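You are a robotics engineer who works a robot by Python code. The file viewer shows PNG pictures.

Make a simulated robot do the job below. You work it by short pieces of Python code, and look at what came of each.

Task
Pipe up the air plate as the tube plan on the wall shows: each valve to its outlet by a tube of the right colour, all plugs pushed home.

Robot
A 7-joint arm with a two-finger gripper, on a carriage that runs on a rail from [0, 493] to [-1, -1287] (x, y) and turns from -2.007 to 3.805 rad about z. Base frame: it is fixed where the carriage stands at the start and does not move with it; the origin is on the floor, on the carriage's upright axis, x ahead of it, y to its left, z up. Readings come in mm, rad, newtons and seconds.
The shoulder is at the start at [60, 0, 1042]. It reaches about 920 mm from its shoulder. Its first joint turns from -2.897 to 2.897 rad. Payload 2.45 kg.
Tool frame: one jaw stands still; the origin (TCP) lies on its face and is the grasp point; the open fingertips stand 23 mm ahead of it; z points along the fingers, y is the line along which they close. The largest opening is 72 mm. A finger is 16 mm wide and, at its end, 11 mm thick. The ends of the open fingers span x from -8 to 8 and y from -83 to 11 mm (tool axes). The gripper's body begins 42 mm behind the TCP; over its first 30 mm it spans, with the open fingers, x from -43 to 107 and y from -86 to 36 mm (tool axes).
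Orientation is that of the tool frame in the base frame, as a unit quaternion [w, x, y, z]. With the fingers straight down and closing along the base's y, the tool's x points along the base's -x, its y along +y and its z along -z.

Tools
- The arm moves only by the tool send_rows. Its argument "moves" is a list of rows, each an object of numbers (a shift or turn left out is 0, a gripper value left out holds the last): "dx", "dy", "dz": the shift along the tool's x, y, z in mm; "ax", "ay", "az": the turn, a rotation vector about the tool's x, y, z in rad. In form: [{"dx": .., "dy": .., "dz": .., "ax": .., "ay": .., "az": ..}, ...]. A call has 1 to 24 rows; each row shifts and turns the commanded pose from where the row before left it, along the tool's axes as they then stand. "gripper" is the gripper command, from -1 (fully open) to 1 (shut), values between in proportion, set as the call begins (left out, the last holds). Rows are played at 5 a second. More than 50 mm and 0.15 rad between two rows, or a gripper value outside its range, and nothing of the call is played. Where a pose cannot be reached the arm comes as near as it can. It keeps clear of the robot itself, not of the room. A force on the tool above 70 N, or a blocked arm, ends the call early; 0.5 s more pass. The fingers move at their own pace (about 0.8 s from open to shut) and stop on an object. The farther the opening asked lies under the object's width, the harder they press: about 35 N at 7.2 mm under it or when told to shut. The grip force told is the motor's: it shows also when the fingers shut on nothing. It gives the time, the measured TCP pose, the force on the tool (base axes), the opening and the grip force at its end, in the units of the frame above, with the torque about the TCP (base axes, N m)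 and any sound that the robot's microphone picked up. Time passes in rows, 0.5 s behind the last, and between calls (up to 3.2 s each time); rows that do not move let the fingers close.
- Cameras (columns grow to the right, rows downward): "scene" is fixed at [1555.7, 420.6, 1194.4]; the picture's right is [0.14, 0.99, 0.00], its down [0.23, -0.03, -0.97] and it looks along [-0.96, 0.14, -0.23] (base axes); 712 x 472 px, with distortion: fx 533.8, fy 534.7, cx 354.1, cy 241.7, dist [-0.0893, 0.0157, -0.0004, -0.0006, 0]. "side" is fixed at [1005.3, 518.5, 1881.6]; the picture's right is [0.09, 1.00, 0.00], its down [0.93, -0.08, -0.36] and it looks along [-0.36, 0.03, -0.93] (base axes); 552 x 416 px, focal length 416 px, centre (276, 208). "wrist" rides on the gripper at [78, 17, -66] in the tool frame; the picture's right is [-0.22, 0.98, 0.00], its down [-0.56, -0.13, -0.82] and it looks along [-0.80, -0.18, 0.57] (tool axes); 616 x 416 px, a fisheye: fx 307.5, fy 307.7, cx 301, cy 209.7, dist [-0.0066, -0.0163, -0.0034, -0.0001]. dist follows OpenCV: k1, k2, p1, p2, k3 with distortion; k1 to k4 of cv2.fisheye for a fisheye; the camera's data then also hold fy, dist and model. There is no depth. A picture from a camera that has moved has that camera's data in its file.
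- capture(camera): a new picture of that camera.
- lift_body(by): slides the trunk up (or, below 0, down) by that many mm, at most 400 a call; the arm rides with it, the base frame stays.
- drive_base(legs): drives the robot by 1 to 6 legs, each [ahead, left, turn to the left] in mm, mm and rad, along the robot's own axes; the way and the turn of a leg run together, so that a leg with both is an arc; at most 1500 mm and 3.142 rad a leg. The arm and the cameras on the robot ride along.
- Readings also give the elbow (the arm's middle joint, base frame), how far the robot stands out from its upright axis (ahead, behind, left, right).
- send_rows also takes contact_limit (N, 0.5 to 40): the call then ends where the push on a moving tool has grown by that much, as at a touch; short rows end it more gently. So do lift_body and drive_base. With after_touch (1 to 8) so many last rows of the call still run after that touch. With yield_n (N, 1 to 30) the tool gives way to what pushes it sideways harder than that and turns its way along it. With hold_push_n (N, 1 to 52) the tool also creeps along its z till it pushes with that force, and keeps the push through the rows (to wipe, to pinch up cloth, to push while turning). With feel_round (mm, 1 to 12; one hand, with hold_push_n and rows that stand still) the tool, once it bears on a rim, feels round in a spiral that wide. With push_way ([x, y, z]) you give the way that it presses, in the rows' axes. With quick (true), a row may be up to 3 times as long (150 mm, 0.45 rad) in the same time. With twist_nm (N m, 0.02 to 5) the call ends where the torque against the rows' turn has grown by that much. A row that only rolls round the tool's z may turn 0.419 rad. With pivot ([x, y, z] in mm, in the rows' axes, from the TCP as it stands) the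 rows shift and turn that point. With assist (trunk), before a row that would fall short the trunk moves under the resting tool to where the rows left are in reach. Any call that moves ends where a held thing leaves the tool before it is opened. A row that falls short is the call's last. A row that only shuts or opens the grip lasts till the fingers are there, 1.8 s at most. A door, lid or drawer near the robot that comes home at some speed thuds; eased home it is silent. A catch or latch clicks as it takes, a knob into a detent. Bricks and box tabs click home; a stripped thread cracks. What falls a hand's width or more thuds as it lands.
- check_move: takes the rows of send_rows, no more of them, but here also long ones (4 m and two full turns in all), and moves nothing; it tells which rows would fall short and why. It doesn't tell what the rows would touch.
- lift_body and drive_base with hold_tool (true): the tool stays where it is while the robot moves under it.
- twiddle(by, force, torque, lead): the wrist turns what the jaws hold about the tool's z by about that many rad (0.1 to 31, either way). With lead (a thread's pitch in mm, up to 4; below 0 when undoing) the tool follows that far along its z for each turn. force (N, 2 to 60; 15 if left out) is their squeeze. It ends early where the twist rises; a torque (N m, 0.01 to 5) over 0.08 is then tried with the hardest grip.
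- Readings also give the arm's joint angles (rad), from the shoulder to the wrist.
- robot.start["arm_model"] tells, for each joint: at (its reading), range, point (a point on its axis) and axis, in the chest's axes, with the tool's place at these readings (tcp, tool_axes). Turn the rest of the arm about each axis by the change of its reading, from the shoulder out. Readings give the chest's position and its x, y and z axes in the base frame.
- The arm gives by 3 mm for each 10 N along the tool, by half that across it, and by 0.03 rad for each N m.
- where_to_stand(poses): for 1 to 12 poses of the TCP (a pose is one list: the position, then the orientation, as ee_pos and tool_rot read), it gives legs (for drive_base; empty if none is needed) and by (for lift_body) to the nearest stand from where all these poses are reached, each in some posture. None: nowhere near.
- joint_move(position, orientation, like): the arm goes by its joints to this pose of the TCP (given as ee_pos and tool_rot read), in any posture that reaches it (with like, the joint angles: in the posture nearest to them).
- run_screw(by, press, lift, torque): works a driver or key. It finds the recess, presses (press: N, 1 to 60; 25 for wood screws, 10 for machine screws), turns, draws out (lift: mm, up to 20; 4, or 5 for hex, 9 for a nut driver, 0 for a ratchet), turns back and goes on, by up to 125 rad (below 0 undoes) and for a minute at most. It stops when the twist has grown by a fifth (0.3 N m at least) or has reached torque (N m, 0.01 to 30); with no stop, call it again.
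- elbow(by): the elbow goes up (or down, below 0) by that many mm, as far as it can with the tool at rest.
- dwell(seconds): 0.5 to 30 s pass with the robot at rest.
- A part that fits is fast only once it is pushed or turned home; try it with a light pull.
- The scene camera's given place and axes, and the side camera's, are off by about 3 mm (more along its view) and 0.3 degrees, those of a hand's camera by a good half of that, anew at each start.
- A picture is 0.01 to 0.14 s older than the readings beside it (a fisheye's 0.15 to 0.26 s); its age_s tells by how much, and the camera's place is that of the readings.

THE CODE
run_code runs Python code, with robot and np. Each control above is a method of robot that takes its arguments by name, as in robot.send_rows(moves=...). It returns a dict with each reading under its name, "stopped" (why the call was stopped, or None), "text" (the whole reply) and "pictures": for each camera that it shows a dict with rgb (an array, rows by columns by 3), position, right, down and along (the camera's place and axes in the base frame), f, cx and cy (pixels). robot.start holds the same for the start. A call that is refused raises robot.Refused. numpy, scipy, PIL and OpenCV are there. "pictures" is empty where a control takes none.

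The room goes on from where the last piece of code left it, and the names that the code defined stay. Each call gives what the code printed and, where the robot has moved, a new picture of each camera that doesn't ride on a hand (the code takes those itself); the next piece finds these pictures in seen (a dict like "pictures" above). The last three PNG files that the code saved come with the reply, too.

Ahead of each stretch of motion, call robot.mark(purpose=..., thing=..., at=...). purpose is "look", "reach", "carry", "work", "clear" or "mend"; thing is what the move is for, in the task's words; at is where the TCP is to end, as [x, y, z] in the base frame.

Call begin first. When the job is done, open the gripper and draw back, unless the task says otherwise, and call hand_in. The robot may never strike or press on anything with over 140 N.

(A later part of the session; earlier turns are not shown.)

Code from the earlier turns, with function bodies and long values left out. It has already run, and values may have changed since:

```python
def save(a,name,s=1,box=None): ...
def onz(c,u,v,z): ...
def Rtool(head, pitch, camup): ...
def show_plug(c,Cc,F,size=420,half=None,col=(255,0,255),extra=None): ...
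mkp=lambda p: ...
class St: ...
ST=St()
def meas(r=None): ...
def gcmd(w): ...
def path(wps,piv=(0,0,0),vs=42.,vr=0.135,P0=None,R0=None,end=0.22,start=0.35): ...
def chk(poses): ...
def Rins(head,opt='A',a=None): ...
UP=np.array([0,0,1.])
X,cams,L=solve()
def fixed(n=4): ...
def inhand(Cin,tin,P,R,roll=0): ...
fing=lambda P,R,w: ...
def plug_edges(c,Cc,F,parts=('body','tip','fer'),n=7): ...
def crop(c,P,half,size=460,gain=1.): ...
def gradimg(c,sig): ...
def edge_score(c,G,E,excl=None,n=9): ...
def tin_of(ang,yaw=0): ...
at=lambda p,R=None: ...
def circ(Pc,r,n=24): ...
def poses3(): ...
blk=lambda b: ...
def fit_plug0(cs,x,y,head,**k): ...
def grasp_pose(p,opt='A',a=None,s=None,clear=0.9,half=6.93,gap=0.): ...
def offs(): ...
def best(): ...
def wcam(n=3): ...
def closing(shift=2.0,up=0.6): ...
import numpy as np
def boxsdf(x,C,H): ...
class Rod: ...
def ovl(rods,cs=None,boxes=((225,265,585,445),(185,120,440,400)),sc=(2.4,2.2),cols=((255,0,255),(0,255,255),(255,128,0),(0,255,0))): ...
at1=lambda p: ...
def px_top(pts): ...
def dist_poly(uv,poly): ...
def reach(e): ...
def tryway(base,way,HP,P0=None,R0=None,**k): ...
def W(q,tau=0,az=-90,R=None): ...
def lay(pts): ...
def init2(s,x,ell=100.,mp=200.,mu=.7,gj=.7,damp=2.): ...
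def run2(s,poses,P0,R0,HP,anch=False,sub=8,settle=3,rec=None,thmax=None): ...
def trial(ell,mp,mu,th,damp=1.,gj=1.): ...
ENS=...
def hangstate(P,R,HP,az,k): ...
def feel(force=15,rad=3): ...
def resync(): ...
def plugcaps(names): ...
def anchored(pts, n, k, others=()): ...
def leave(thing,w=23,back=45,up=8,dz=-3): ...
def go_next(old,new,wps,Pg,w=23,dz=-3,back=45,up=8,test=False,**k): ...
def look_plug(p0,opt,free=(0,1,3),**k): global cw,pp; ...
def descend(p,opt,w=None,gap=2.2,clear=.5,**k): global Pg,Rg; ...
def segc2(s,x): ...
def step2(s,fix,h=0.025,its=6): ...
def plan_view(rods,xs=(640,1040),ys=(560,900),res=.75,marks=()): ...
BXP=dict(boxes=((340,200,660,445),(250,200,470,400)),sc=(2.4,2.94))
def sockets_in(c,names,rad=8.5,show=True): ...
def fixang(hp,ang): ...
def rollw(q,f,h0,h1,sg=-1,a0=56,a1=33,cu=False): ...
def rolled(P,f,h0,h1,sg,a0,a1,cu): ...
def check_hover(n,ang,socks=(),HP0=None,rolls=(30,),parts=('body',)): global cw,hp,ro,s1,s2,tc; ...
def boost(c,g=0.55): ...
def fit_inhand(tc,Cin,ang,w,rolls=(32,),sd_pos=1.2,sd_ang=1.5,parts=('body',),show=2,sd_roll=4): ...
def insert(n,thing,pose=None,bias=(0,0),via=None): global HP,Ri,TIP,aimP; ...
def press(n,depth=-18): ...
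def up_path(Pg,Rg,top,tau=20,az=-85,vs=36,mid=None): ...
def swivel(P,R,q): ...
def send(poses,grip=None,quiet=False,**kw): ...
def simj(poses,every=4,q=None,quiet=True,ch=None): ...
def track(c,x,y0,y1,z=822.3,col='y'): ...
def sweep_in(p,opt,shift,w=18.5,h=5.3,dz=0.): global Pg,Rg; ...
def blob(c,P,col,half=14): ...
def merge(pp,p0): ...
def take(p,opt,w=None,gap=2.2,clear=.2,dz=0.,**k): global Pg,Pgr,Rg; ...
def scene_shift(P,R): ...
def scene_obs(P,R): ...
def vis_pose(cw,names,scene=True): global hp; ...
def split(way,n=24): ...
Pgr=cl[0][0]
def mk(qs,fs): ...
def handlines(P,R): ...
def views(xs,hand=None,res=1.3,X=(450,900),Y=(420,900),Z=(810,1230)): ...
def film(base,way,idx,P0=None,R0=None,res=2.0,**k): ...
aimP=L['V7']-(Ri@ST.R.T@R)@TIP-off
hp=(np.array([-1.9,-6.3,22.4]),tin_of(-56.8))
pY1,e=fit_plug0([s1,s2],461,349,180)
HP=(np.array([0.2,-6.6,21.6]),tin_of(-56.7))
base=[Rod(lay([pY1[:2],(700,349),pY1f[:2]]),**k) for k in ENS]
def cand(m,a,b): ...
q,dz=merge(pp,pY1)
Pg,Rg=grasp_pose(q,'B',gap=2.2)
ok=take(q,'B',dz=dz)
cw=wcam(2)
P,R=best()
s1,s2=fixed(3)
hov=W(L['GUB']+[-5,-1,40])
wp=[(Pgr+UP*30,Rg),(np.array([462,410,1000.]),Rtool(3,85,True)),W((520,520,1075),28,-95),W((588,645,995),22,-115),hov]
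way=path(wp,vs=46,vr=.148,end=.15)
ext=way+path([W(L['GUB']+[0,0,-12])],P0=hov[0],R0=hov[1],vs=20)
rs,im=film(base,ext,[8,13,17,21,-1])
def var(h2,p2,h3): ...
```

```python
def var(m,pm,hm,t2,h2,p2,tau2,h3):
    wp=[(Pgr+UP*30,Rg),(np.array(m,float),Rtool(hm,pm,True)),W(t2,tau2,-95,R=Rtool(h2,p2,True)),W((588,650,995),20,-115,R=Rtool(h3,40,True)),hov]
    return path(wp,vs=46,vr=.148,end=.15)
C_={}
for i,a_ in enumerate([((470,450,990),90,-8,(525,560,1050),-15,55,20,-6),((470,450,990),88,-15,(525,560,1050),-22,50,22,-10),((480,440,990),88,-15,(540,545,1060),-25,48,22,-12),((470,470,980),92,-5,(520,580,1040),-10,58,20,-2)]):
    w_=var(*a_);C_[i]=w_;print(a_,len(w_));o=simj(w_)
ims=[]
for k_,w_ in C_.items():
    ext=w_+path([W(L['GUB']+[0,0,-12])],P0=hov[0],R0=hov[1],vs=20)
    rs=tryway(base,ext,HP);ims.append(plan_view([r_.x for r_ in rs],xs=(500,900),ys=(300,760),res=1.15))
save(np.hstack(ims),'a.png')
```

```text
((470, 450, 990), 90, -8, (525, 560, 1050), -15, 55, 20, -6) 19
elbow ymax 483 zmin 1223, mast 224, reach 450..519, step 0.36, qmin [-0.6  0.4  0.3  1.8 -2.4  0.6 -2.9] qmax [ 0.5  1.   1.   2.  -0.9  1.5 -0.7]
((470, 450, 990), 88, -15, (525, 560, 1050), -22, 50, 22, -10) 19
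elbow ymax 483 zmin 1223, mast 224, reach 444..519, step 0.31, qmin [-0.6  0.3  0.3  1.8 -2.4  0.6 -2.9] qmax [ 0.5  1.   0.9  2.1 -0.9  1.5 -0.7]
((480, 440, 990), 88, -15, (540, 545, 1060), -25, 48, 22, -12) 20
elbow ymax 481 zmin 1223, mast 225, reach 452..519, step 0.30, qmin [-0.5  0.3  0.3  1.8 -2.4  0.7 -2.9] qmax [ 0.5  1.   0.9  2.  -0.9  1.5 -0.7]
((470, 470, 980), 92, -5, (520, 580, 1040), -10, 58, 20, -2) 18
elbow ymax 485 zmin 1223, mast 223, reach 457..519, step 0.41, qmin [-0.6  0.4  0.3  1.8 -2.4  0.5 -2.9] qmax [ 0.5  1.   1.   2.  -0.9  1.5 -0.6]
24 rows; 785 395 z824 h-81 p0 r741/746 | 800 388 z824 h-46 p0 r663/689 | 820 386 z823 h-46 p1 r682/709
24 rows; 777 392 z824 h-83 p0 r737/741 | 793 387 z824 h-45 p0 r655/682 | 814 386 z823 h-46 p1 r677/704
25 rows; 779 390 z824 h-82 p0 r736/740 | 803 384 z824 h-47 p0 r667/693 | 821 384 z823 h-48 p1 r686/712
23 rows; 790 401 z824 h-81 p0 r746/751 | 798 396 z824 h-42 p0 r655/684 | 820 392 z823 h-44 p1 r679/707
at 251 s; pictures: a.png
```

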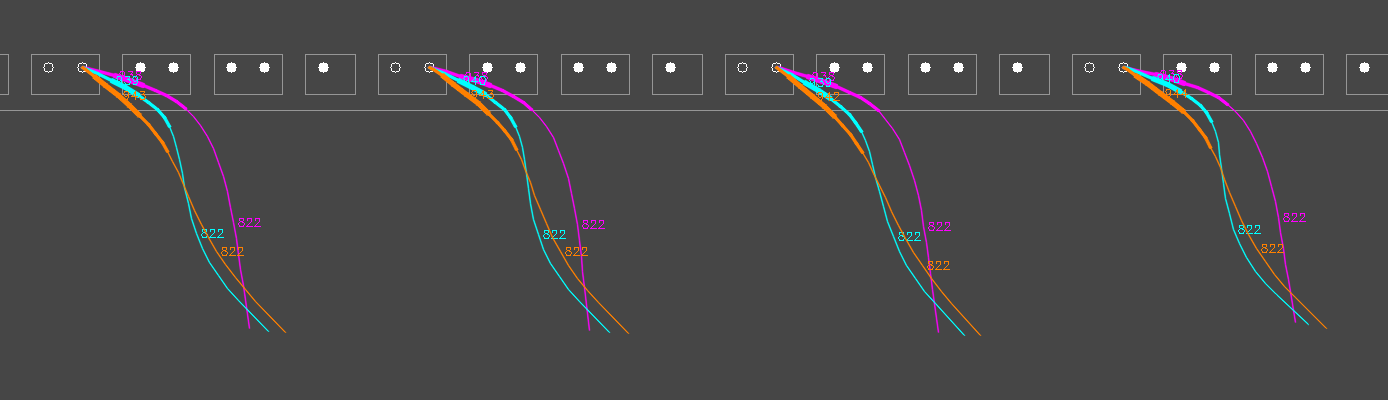

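```python
def var(m,pm,hm,t2,h2,p2,tau2,t3,h3,p3,tau3,az3):
    wp=[(Pgr+UP*30,Rg),(np.array(m,float),Rtool(hm,pm,True)),W(t2,tau2,-95,R=Rtool(h2,p2,True)),W(t3,tau3,az3,R=Rtool(h3,p3,True)),hov]
    return path(wp,vs=46,vr=.148,end=.15)
C_={}
for i,a_ in enumerate([((470,430,1000),85,-18,(530,530,1075),-28,38,25,(590,645,1000),-12,33,22,-120),
                       ((470,430,1000),85,-18,(525,530,1085),-28,36,25,(600,640,1000),-10,33,25,-130),
                       ((460,430,1005),85,-15,(510,535,1085),-25,40,22,(595,640,1005),-10,33,25,-135),
                       ((470,430,1000),82,-20,(540,520,1085),-32,33,25,(600,640,1000),-12,30,20,-120)]):
    w_=var(*a_);C_[i]=w_;print(a_,len(w_));o=simj(w_)
ims=[]
for k_,w_ in C_.items():
    ext=w_+path([W(L['GUB']+[0,0,-12])],P0=hov[0],R0=hov[1],vs=20)
    rs=tryway(base,ext,HP);ims.append(plan_view([r_.x for r_ in rs],xs=(500,900),ys=(300,760),res=1.15))
save(np.hstack(ims),'a.png')
```

```text
((470, 430, 1000), 85, -18, (530, 530, 1075), -28, 38, 25, (590, 645, 1000), -12, 33, 22, -120) 21
elbow ymax 472 zmin 1223, mast 227, reach 431..519, step 0.29, qmin [-0.5  0.3  0.4  1.8 -2.5  0.7 -2.9] qmax [ 0.5  1.   0.9  2.1 -0.9  1.5 -0.6]
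((470, 430, 1000), 85, -18, (525, 530, 1085), -28, 36, 25, (600, 640, 1000), -10, 33, 25, -130) 22
elbow ymax 470 zmin 1223, mast 228, reach 431..519, step 0.30, qmin [-0.5  0.2  0.4  1.8 -2.6  0.7 -2.9] qmax [ 0.5  1.   0.9  2.1 -0.9  1.5 -0.6]
((460, 430, 1005), 85, -15, (510, 535, 1085), -25, 40, 22, (595, 640, 1005), -10, 33, 25, -135) 22
elbow ymax 466 zmin 1223, mast 227, reach 426..519, step 0.30, qmin [-0.5  0.2  0.4  1.8 -2.6  0.7 -2.9] qmax [ 0.5  1.   1.   2.1 -0.9  1.5 -0.6]
((470, 430, 1000), 82, -20, (540, 520, 1085), -32, 33, 25, (600, 640, 1000), -12, 30, 20, -120) 22
elbow ymax 469 zmin 1223, mast 227, reach 428..519, step 0.26, qmin [-0.5  0.3  0.4  1.8 -2.5  0.8 -2.9] qmax [ 0.5  1.   0.9  2.1 -0.9  1.5 -0.7]
26 rows; 746 367 z824 h-99 p0 r739/734 | 772 382 z824 h-42 p0 r625/654 | 789 383 z823 h-43 p1 r644/672
27 rows; 723 382 z824 h-20 p0 r540/575 | 755 386 z824 h-35 p0 r596/627 | 770 387 z823 h-35 p1 r611/642
27 rows; 716 383 z824 h-18 p0 r531/566 | 744 389 z824 h-35 p0 r586/617 | 759 390 z823 h-36 p1 r603/633
27 rows; 735 377 z824 h-23 p0 r554/589 | 768 381 z824 h-39 p0 r614/644 | 783 382 z823 h-40 p1 r633/662
at 251 s; pictures: a.png
```

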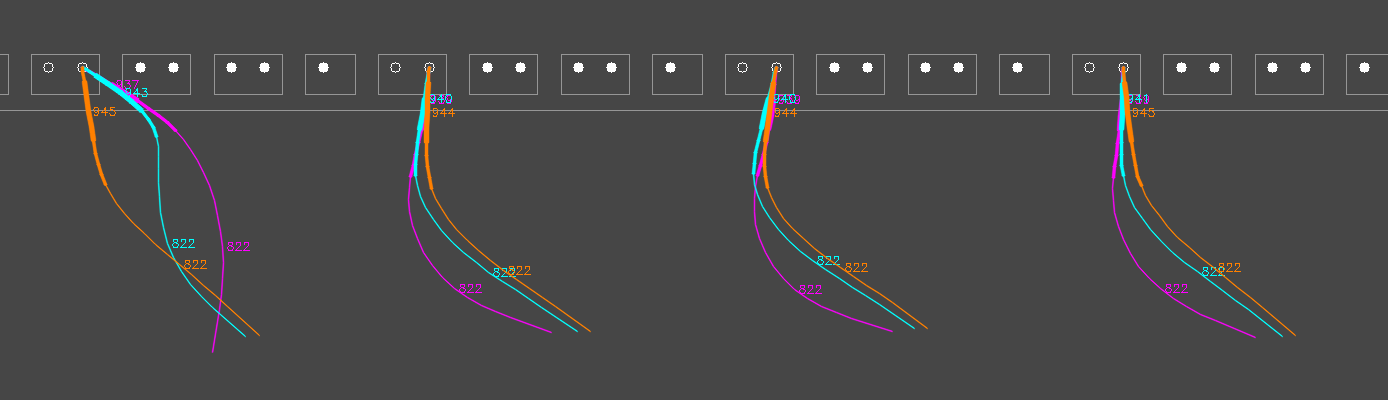

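```python
way=C_[2];print(chk(way))
robot.mark(purpose='carry',thing='yellow tube (plug to GUN B)',at=[float(v) for v in hov[0]])
r=send(way);print(r['joint angles'],r['elbow'])
check_hover('GUB',-56.7)
save(ovl([],boxes=((215,220,560,440),(180,140,400,340)),sc=(2.3,2.6)),'b.png')
```

```text
every row is in reach
t 256.0 P [571.3 672.7 930.8] err [-0.1 -1.3 -0.3] [-4.  5. -0.] F [0.3, -0.3, -0.4] T [-0.03, 0.0, -0.03] w 13.1 35.1 | 
[-0.471, 0.859, 0.447, 1.84, -2.403, 1.052, -1.012] [349.0, 463.4, 1286.0]
[[-462.1    0.2   -6.5   21.2  -57.3   31.1   -0.4   -0.2]
 [-461.9    0.1   -6.5   21.2  -57.2   31.2   -0.4   -0.1]]
off [-0.4 -0.9 -1.3] tip-socket [-6.1 -2.  39.1] axis [-0.9 -0.3]
at 256 s; pictures: scene, side, a.png, b.png
```

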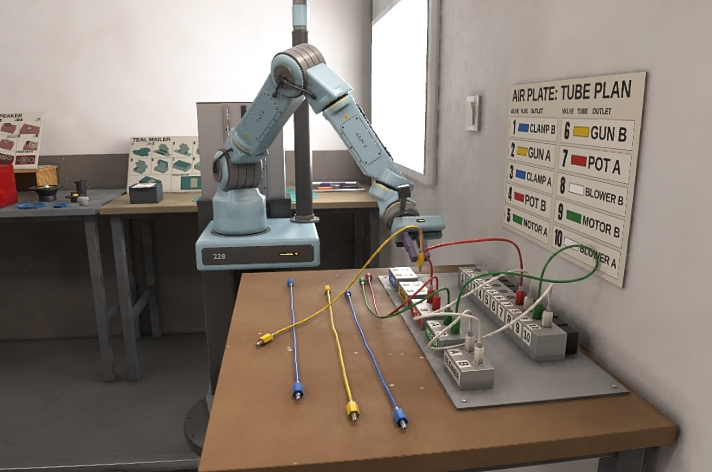

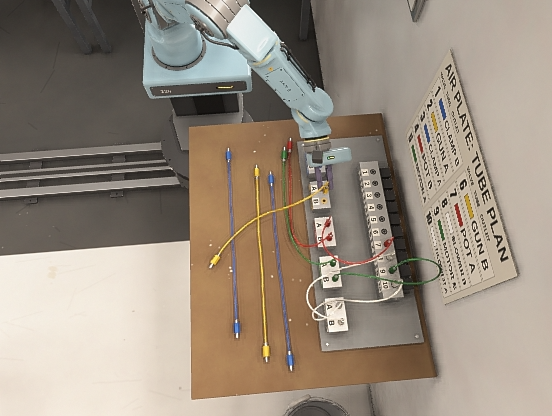

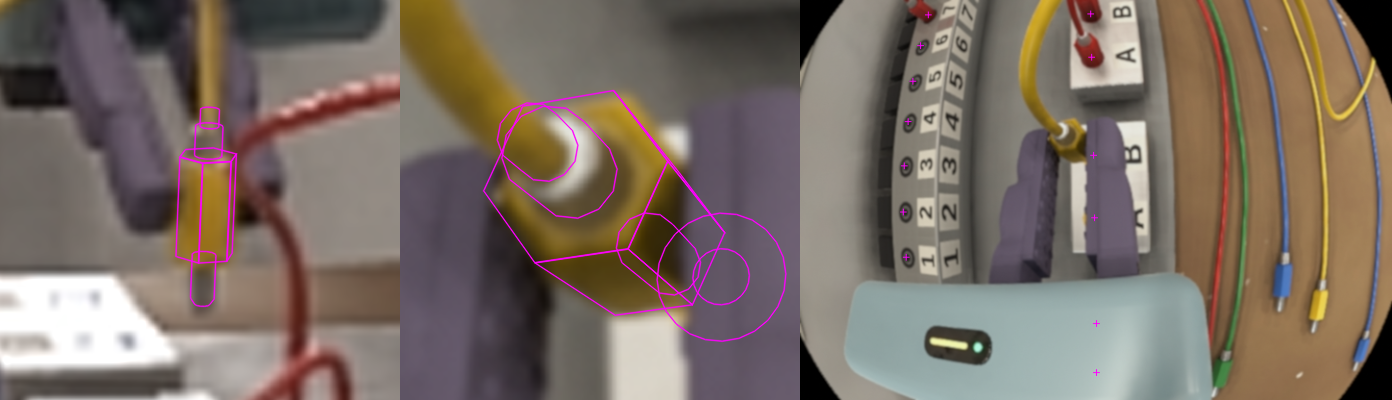

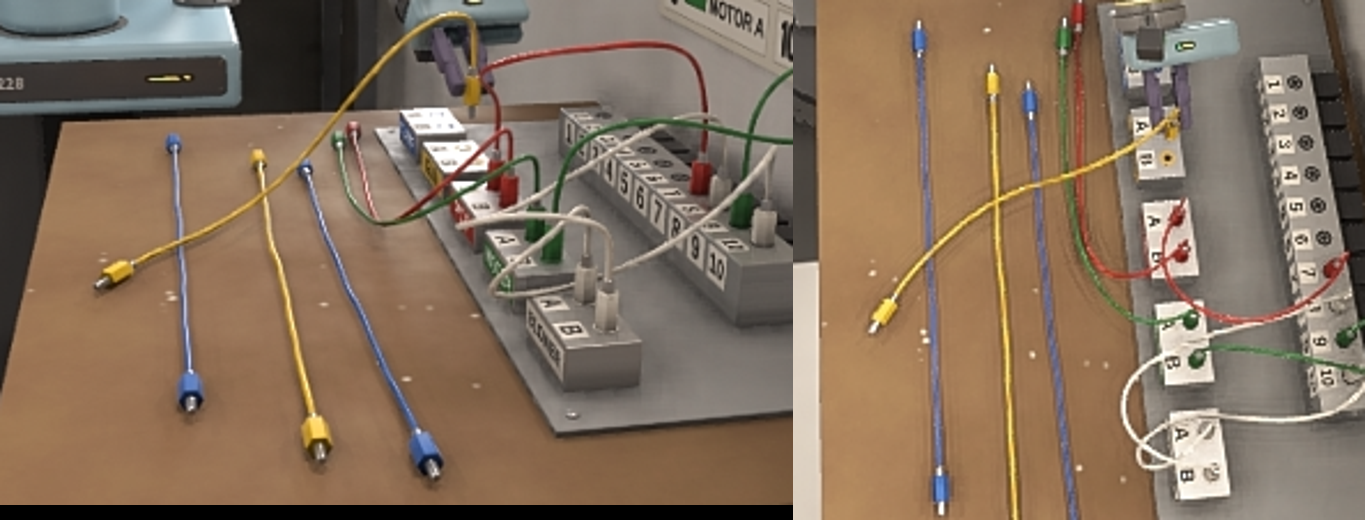

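```python
hp=(hp[0]+[0,.35,0],hp[1])
pose=vis_pose(cw,['V1','V2','V3','V4','V5','V6'],scene=True)
P,R=pose;print('tip-socket',P+R@(hp[0]+24*hp[1])-L['GUB'],hp)
ok=insert('GUB','yellow tube (plug into GUN B)',pose,via=[np.array([-2.,0,18])]);print(ok)
```

```text
V1 0.21 [-0.2 -2.5] | V2 0.16 [-0.8 -2.5] | V3 0.14 [-1.  -2.5] | V4 0.28 [-1.5 -2.5] | V5 0.39 [-2.  -2.8] | V6 0.62 [-2.5 -2.8] | scene [ 0.2 -2. ]
shift [0.4 0.3 0.8] [ 5.8 -1.6 -1.2] axial 2.2
tip-socket [-5.7 -1.8 37.8] (array([-1.7, -6.2, 22.4]), array([-0.8,  0. ,  0.5]))
t 258.5 P [577.3 675.  889.3] err [ 0.8 -0.9  0.8] [-2. -2.  3.] F [0.2, -0.8, 2.7] T [0.04, -0.06, -0.02] w 13.1 35.0 | 
t 259.8 P [576.3 675.2 879.1] err [-0.2 -0.7  4. ] [ 3. -8.  1.] F [1.6, -0.5, 12.2] T [0.07, -0.17, 0.0] w 13.1 35.5 | heard: snap
t 260.9 P [577.3 675.4 880.1] err [ 0.8 -0.5 -4.1] [-4.  5.  2.] F [2.4, 1.9, -7.2] T [0.01, 0.02, -0.03] w 13.4 34.7 | mean force: [3.04, 1.28, -6.96]
seated at -14.0, under pull -13.0
True
at 261 s; pictures: scene, side, c.png
```

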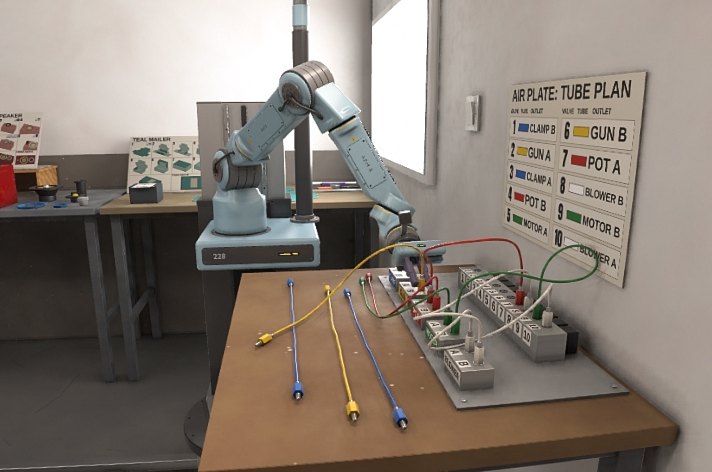

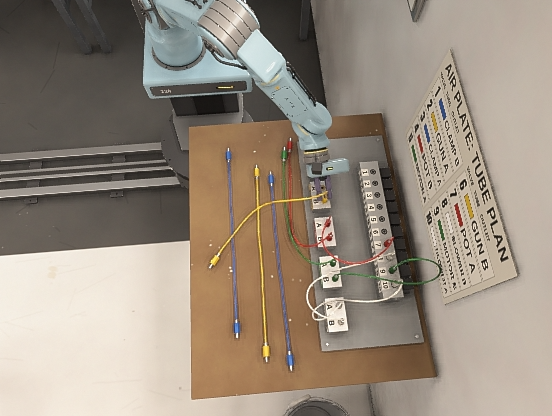

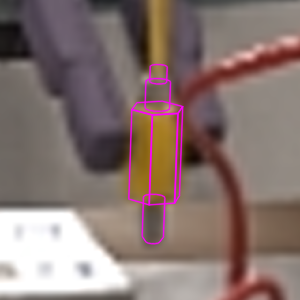

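```python
s1,s2=fixed(5)
c=onz(s2,214.5,261,826);print(c)
pF,e=fit_plug0([s1,s2],c[0],c[1],-38);print(pF,e,reach(pF))
save(np.hstack([show_plug(s1,*mkp(pF),300),show_plug(s2,*mkp(pF),300)]),'a.png')
save(ovl([],boxes=((215,220,560,440),(180,140,400,340)),sc=(2.3,2.6)),'b.png')
Pg,Rg=grasp_pose(pF,'B',gap=2.2);h0=6;h1=pF[3]
wps=[rolled((545,640,1010),.17,h0,h1,1,33.3,56,True),rolled((610,520,1050),.55,h0,h1,1,33.3,56,True),rolled((700,425,980),.9,h0,h1,1,33.3,56,True),(Pg+UP*45,Rg)]
go_next('yellow tube','yellow tube (loose plug)',wps,Pg,w=22,dz=-3,test=True,vr=.149)
```

```text
[726.9 384.3 826. ]
[723.8 382.9 826.2 -35.5   0.    0. ] 2.2772889476604528 [567.  597.3]
29 every row is in reach
elbow ymax 479 zmin 1206, mast 228, reach 479..597, step 0.15, qmin [-0.5  0.6  0.4  1.5 -2.5  1.1 -0.9] qmax [ 0.2  1.1  0.8  1.9 -1.8  1.2  1.5]
at 261 s; pictures: scene, side, a.png, b.png
```

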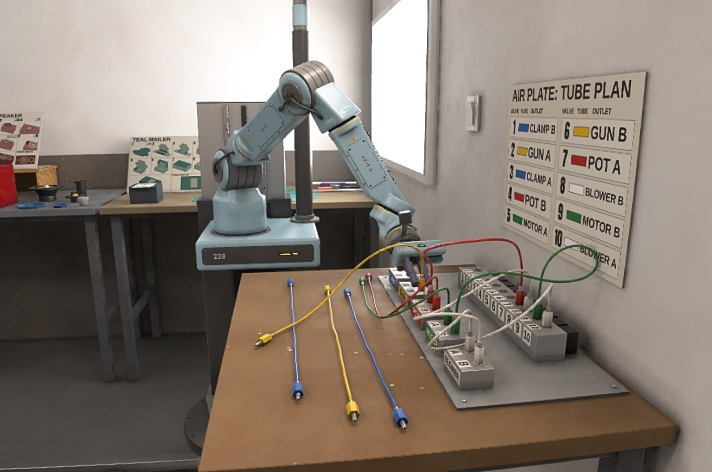

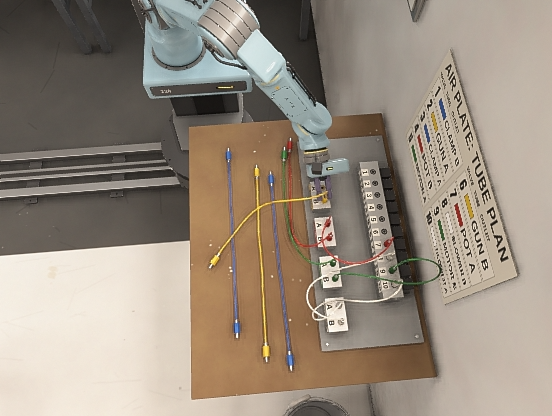

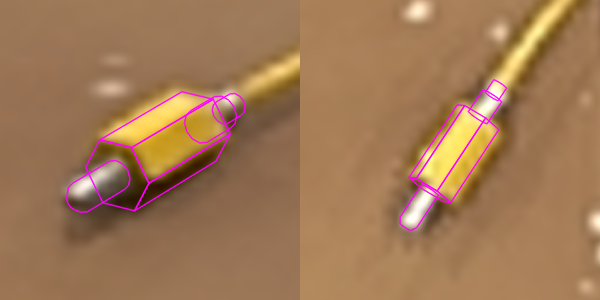

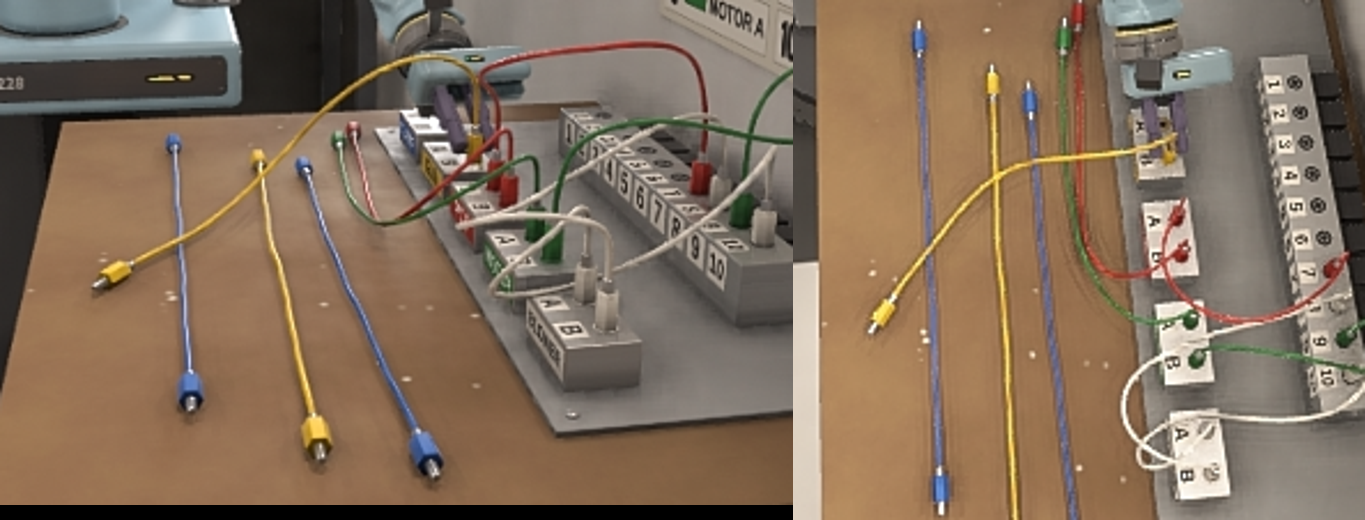

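```python
def go2(old,new,wps,Pg,k1=1,w=22,dz=-3,back=45,up=8,test=False):
    rl,Pb=leave(old,w,back,up,dz)
    a=path([(Pb,ST.R)]+wps[:k1],P0=rl[-1][0],R0=ST.R,vs=46,vr=.148,end=.35)
    b=path(wps[k1:],P0=a[-1][0],R0=a[-1][1],vs=46,vr=.149,start=.4,end=.2)
    c=chk(rl+a+b);print(len(a),len(b),c);simj(a+b)
    if test or 'every row' not in c or len(b)>24: return None
    robot.mark(purpose='clear',thing=old,at=[float(v) for v in a[-1][0]])
    send(rl+a,grip=gcmd(w),quiet=True)
    robot.mark(purpose='reach',thing=new,at=[float(v) for v in Pg])
    r=send(b);print(r['joint angles'],r['elbow']);return r
wps=[rolled((540,645,1005),.2,h0,h1,1,33.3,56,True),rolled((610,520,1050),.58,h0,h1,1,33.3,56,True),rolled((700,425,980),.92,h0,h1,1,33.3,56,True),(Pg+UP*42,Rg)]
r=go2('yellow tube','yellow tube (loose plug)',wps,Pg,dz=-3.6)
if r:
    s1,s2=fixed(4);Pg,Rg=look_plug(pF,'B',free=(0,1,3,5),grow=4)
```

```text
9 23 every row is in reach
elbow ymax 479 zmin 1202, mast 229, reach 479..597, step 0.14, qmin [-0.5  0.7  0.4  1.5 -2.5  1.1 -0.9] qmax [ 0.2  1.1  0.9  1.9 -1.8  1.3  1.5]
t 268.9 P [720.  395.5 886.3] err [ 1.  -2.1 -0.3] [1. 3. 2.] F [0.0, 0.8, -0.2] T [0.01, 0.0, 0.01] w 22.3 0.0 | 
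[0.185, 1.112, 0.817, 1.463, -1.946, 1.227, 1.538] [433.6, 258.7, 1199.8]
plug [724.8 383.6 826.2 -36.1   0.   -2.2] 0.78 off [ 0.5 -1.9 -0.7]
at 269 s; pictures: scene, side, a.png
```

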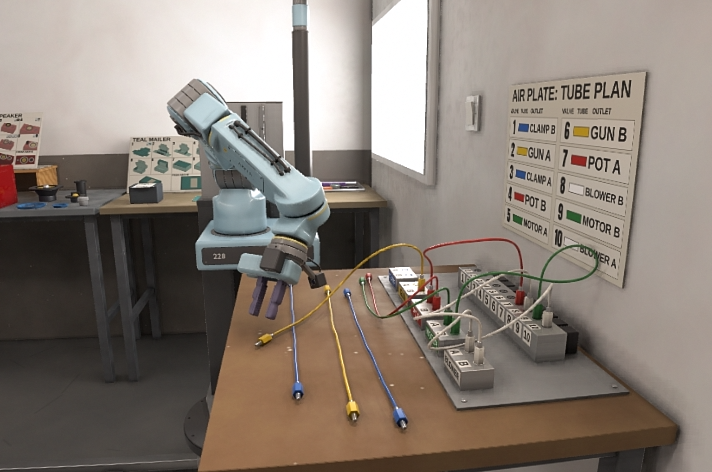

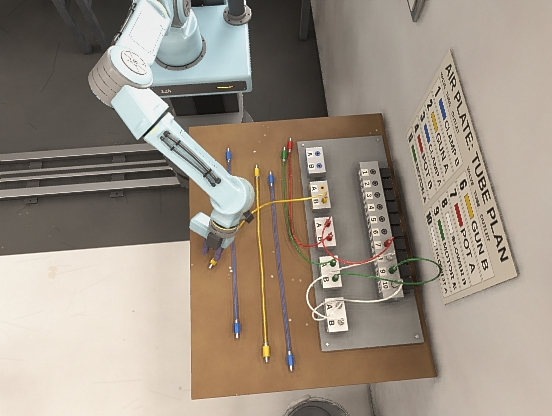

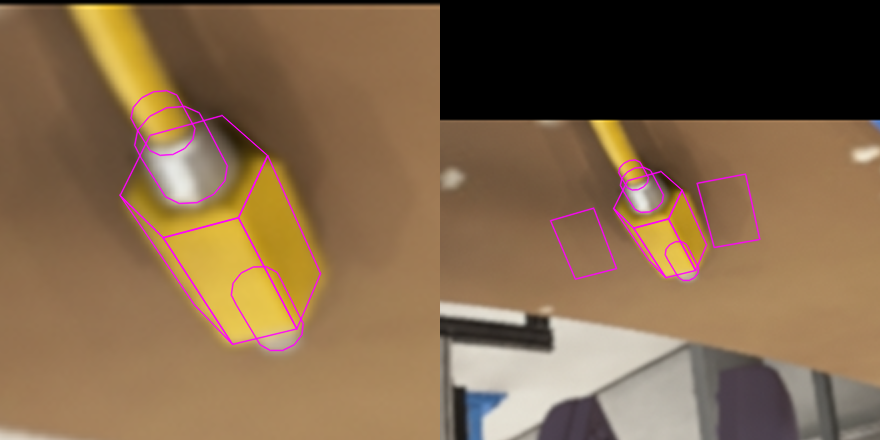

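```python
q,dz=merge(pp,pF);print(q,dz)
ok=take(q,'B',dz=dz);print(ok,ST.r['joint angles'])
cw=wcam(2);P,R=best();s1,s2=fixed(3)
HP=(np.array([0.2,-6.6,21.6]),tin_of(-56.7));TIP=HP[0]+24*HP[1]
save(np.hstack([show_plug(cw,*inhand(*HP,P,R,np.radians(30)),440,80),show_plug(s1,*inhand(*HP,P,R,np.radians(30)),440,22)]),'a.png')
c=P+R@HP[0];t=R@HP[1]
pts=[c,c-t*50+[0,0,-2],(640,460,832),(612,515,862),(612,580,922),(608,645,955)]
base=[anchored(pts,'GUB',k,others=['POA','POB','MOA','V7','V8']) for k in ENS]
xR1=lay([L['POA']+UP*12,L['POA']+UP*60,(675,670,945),(720,672,962),(765,720,968),(765,780,972),(738,818,950),L['V7']+UP*50,L['V7']+UP*12])
save(ovl([b.x for b in base]+[xR1],boxes=((240,220,560,400),(195,160,410,300)),sc=(2.4,3)),'b.png')
```

```text
[724.5 383.7 826.2 -36.1   0.   -2.2] 0.14288229051604304
t 270.1 P [718.1 398.1 845.2] err [-1.8 -1.5  0.6] [4. 2. 8.] F [-0.1, 0.0, -0.3] T [0.01, 0.01, 0.02] w 22.3 0.0 | 
t 271.0 P [718.9 395.2 845.3] err [ 0.2 -2.8  0.7] [4. 2. 8.] F [-0.4, 0.8, -0.4] T [-0.01, 0.0, 0.04] w 13.4 35.1 | mean force: [-0.22, 0.27, -0.13]
True [0.164, 1.175, 0.777, 1.457, -1.993, 1.194, 1.618]
at 271 s; pictures: scene, side, a.png, b.png
```

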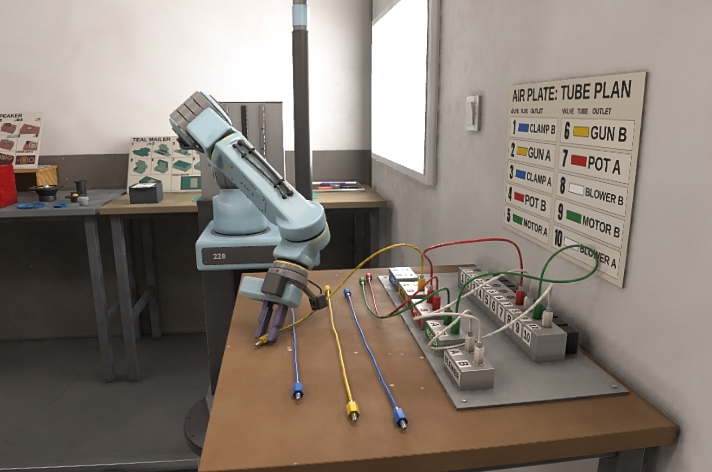

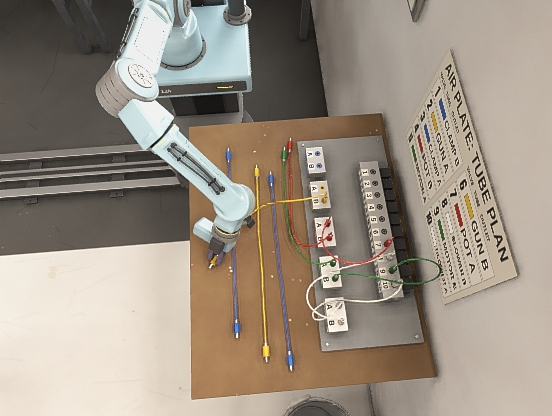

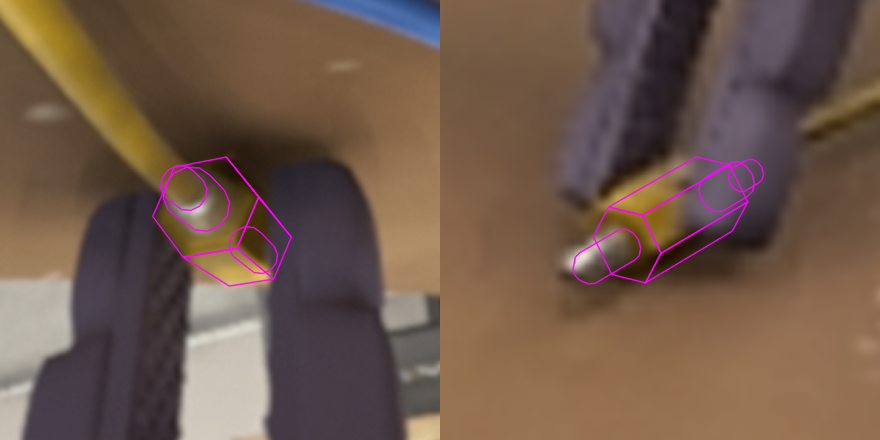

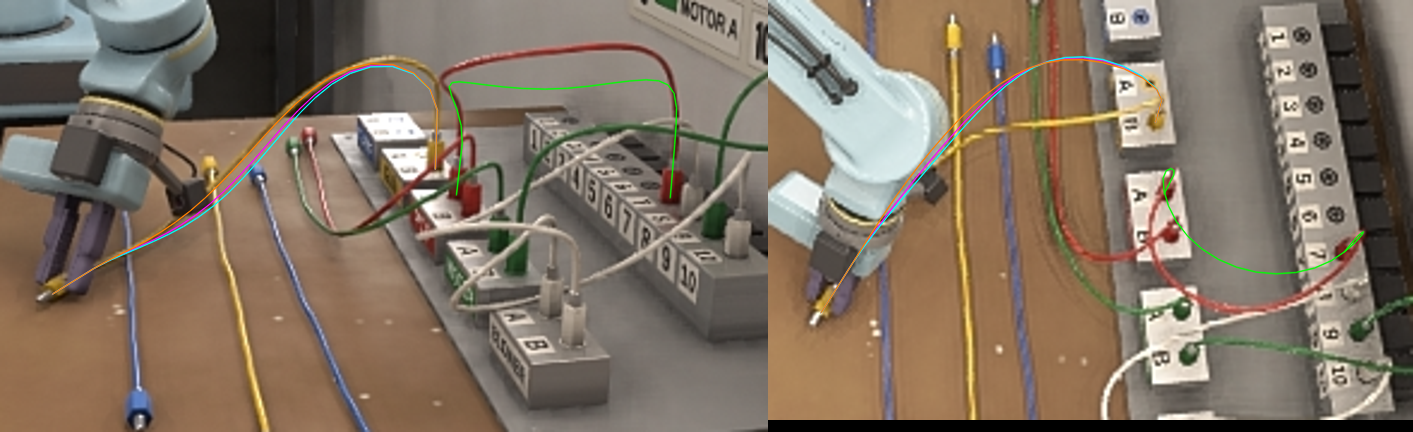

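```python
Ri=Rins(22,'B',56.7);h0=q[3];h1=22
hov=W(L['V6']+[-7,-3,50])
w1=path([(Pgr+UP*30,Rg),rollw((722,430,935),.2,h0,h1,a1=33.3),rollw((718,540,1050),.52,h0,h1,a1=33.3),rollw((715,680,1100),.85,h0,h1,a1=33.3)],vs=44,vr=.148,end=.3)
w2=path([rollw((696,795,1045),1,h0,h1,a1=33.3),hov],P0=w1[-1][0],R0=w1[-1][1],vs=40,vr=.14,end=.15)
print(len(w1),len(w2),chk(w1+w2));simj(w1+w2)
ext=w1+w2+path([W(L['V6']+[0,0,-12])],P0=hov[0],R0=hov[1],vs=20)
rs,im=film(base,ext,[8,13,17,21,26,-1],anch=True);save(im,'a.png')
```

```text
26 10 every row is in reach
elbow ymax 492 zmin 1184, mast 236, reach 578..654, step 0.14, qmin [-0.5  0.8  0.6  1.2 -2.1  0.7 -1.9] qmax [ 0.2  1.1  0.8  1.6 -1.8  1.2  1.6]
at 271 s; pictures: scene, side, a.png
```

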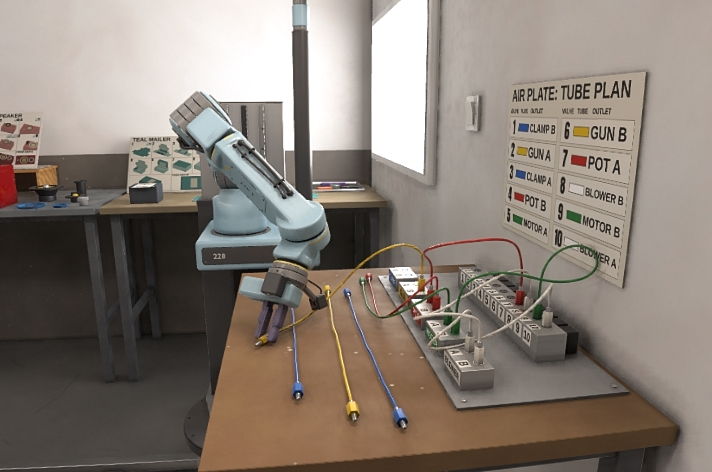

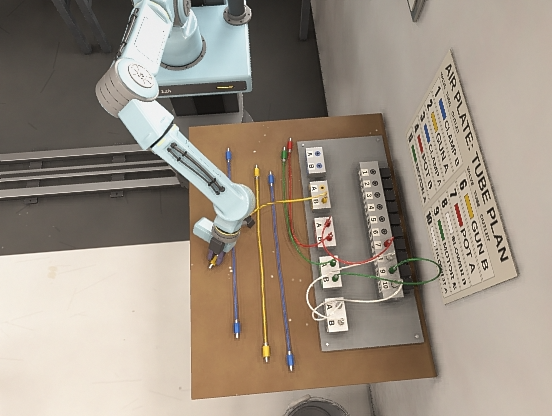

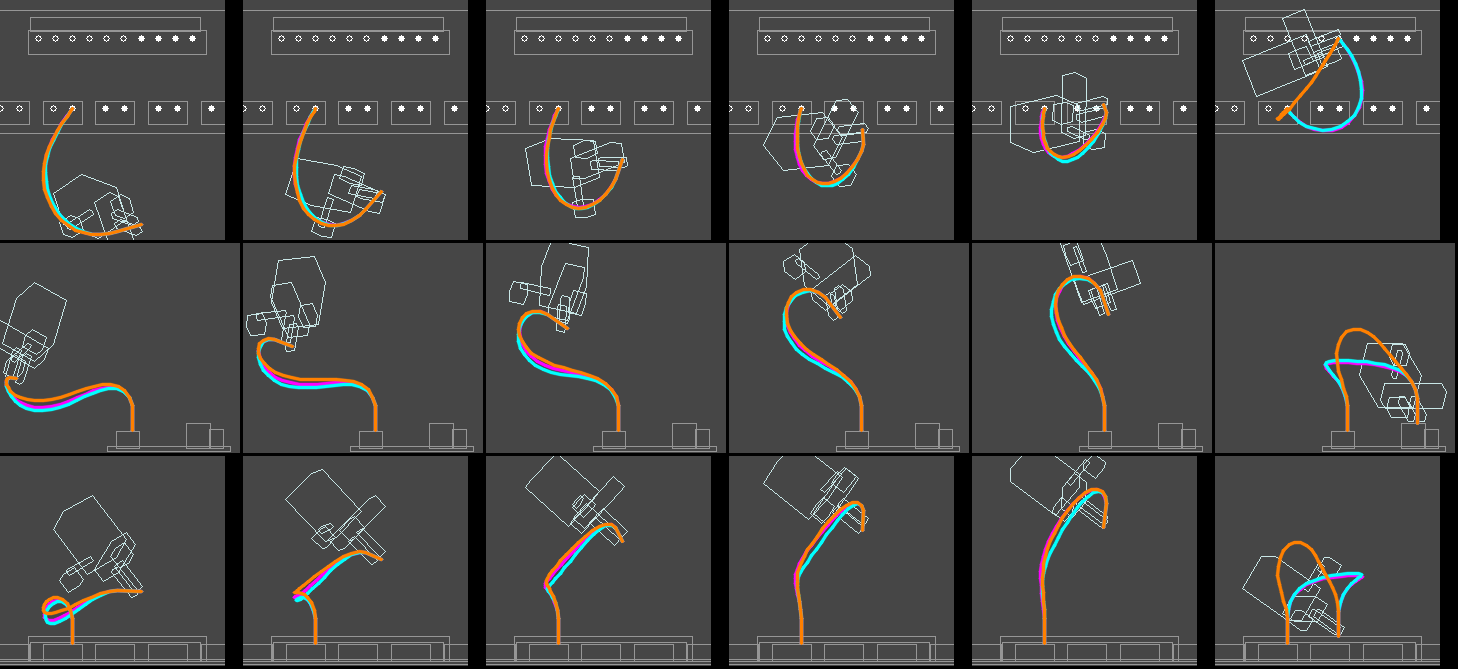

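```python
w1=path([(Pgr+UP*30,Rg),rollw((722,430,935),.2,h0,h1,a1=33.3),rollw((720,540,1050),.52,h0,h1,a1=33.3),rollw((718,650,1095),.77,h0,h1,a1=33.3)],vs=44,vr=.148,end=.35)
w2=path([rollw((698,795,1050),1,h0,h1,a1=33.3),hov],P0=w1[-1][0],R0=w1[-1][1],vs=40,vr=.14,end=.15,start=.4)
print(len(w1),len(w2),chk(w1+w2))
if len(w1)<=24:
    robot.mark(purpose='carry',thing='yellow tube (plug to valve 6)',at=[float(v) for v in hov[0]])
    send(w1,quiet=True);r=send(w2);print(r['joint angles'],r['elbow'])
    check_hover('V6',-56.7);save(ovl([],**BXP),'b.png')
```

```text
24 12 every row is in reach
t 278.9 P [675.5 805.  954.8] err [-0.1 -2.7 -1.2] [ 4. -2. -0.] F [-0.5, -0.6, 0.0] T [0.0, -0.01, 0.0] w 13.4 35.4 | 
[-0.471, 1.122, 0.618, 1.169, -2.133, 0.733, -1.628] [385.8, 493.0, 1191.8]
[[-435.6    1.4   -6.7   20.6  -56.1   28.1   -0.2   -1.5]
 [-435.6    1.4   -6.7   20.6  -56.    28.2   -0.2   -1.6]]
off [-0.1 -1.1 -1.8] tip-socket [-7.  -3.6 50.3] axis [0.7 0.4]
at 279 s; pictures: scene, side, a.png, b.png
```

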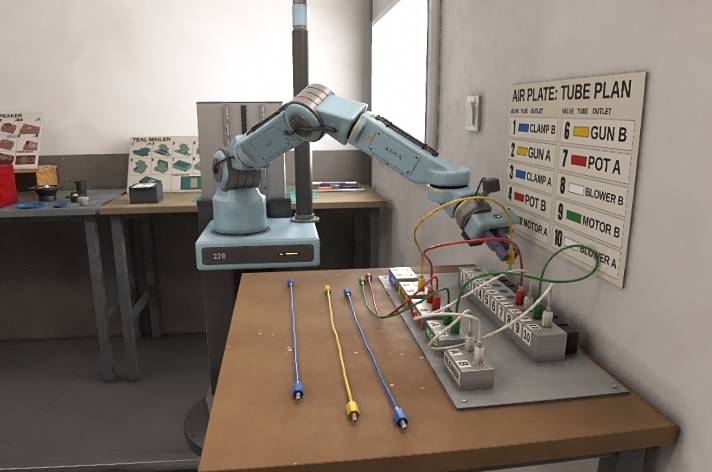

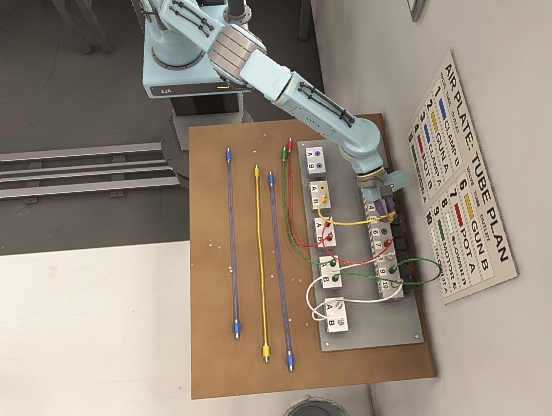

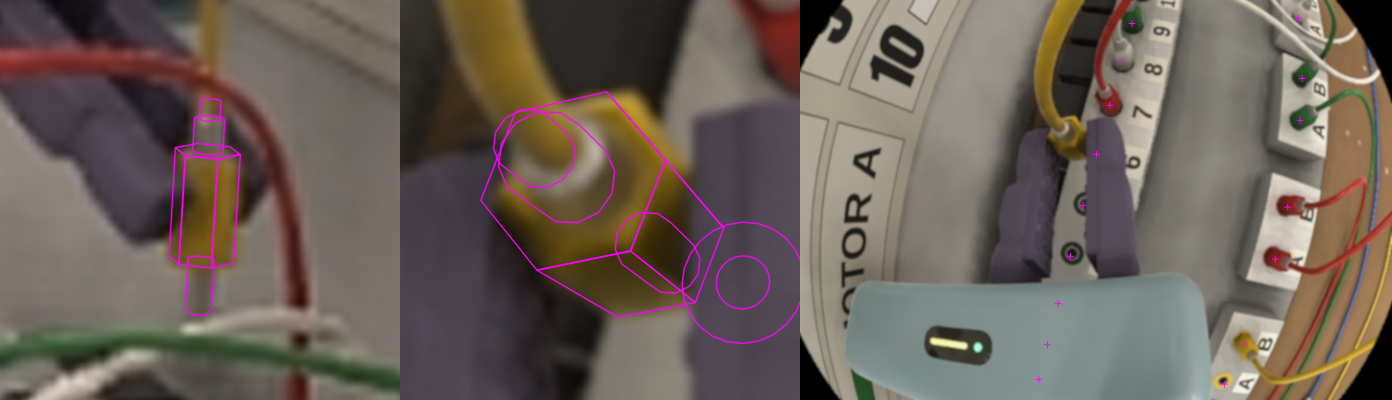

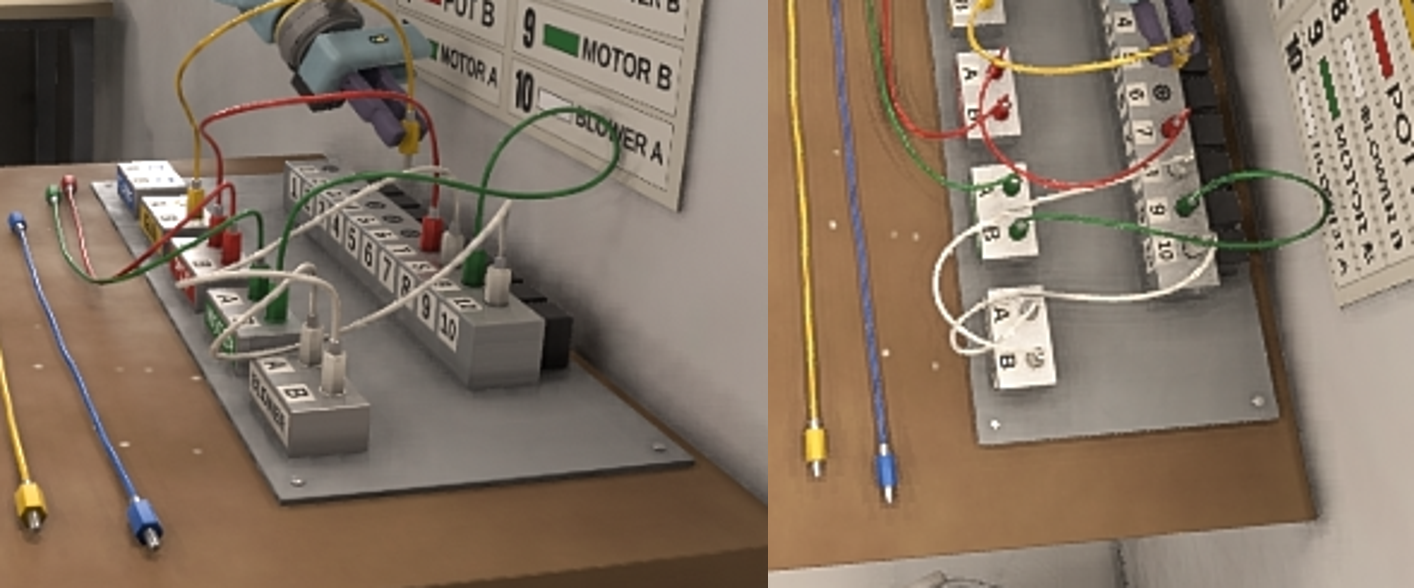

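```python
hp=(hp[0]+[0,.4,0],tin_of(-56.4))
pose=vis_pose(cw,['V4','GUA'],scene=True)
P,R=pose;print('tip-socket',P+R@(hp[0]+24*hp[1])-L['V6'],hp)
ok=insert('V6','yellow tube (plug into valve 6)',pose,via=[np.array([-2.,0,22])]);print(ok)
```

```text
V4 0.07 [ 2.2 -0.8] | GUA 0.03 [3.5 2.5] | scene [ 0.6 -0.4]
shift [-0.9  0.7  1.4] [-4.9  7.5  2.8] axial 1.5
tip-socket [-8.2 -3.4 50. ] (array([ 0.1, -6.3, 21.4]), array([-0.8,  0. ,  0.6]))
t 281.7 P [682.8 809.7 901.7] err [-1.  -1.4  0.2] [-0.  1. -0.] F [0.9, 1.3, 2.3] T [0.04, -0.02, 0.02] w 13.4 35.3 | 
t 283.0 P [684.  811.  893.7] err [ 0.2 -0.1  5.6] [ 4. -7.  3.] F [-0.4, -0.5, 10.5] T [0.09, -0.16, 0.02] w 13.4 34.9 | heard: snap
t 283.9 P [684.3 811.3 894. ] err [ 0.5  0.2 -2.3] [-4.  2.  2.] F [-1.0, -0.9, -0.2] T [0.02, 0.02, 0.02] w 13.4 34.9 | mean force: [0.06, 0.09, -1.52]
seated at -12.4, under pull -12.1
True
at 284 s; pictures: scene, side, c.png
```

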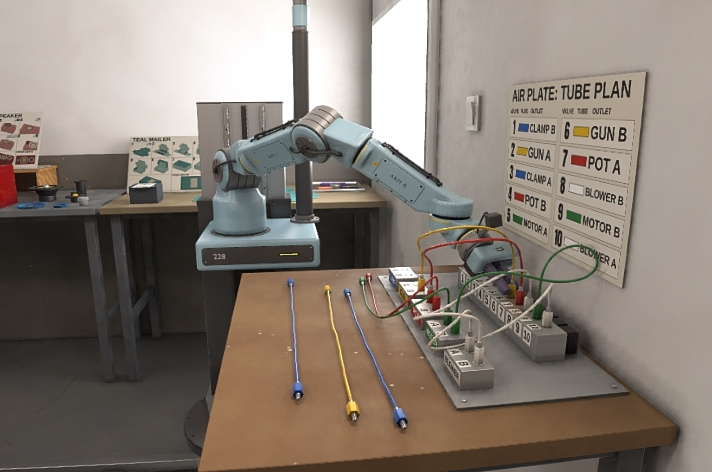

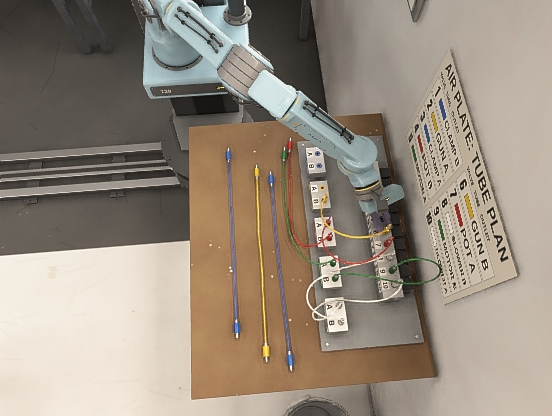

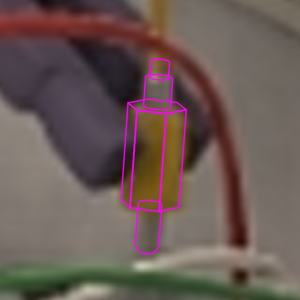

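```python
r=send([(ST.P+UP*1.8,ST.R)]*3);print('depth',(meas()[0]-aimP)[2])
s1,s2=fixed(5)
pG,e=fit_plug0([s1,s2],431,592,173,grow=3);print(pG,e)
pR,e=fit_plug0([s1,s2],400,612,173,grow=3);print(pR,e)
save(np.hstack([show_plug(s2,*mkp(pG),400,22),show_plug(s2,*mkp(pR),400,22),show_plug(s1,*mkp(pG),400,18)]),'a.png')
Pg,Rg=grasp_pose(pG,'B',gap=2.2)
wps=[(np.array([560,760,985.]),Rtool(16,52,True)),(np.array([485,660,975.]),Rtool(3,90,True)),(Pg+UP*40,Rg)]
go_next('yellow tube','green tube (loose plug)',wps,Pg,test=True)
```

```text
t 284.8 P [684.4 810.7 895.4] err [ 0.6 -0.4 -2.7] [-8.  7. -2.] F [-1.3, -1.7, -7.3] T [-0.11, 0.1, 0.01] w 13.4 34.9 | mean force: [-0.5, -0.23, -7.38]
depth -10.679042513404397
[431.2 591.8 826.2 173.3   0.    0. ] 2.0602655835502213
[402.  611.3 826.2 172.9   0.    0. ] 2.4607380422766783
16 every row is in reach
elbow ymax 499 zmin 1164, mast 233, reach 553..652, step 0.26, qmin [-0.5  0.8  0.6  1.2 -2.3  0.7 -2.4] qmax [ 0.1  1.2  1.   1.7 -0.9  1.4 -1.4]
at 285 s; pictures: scene, side, a.png
```

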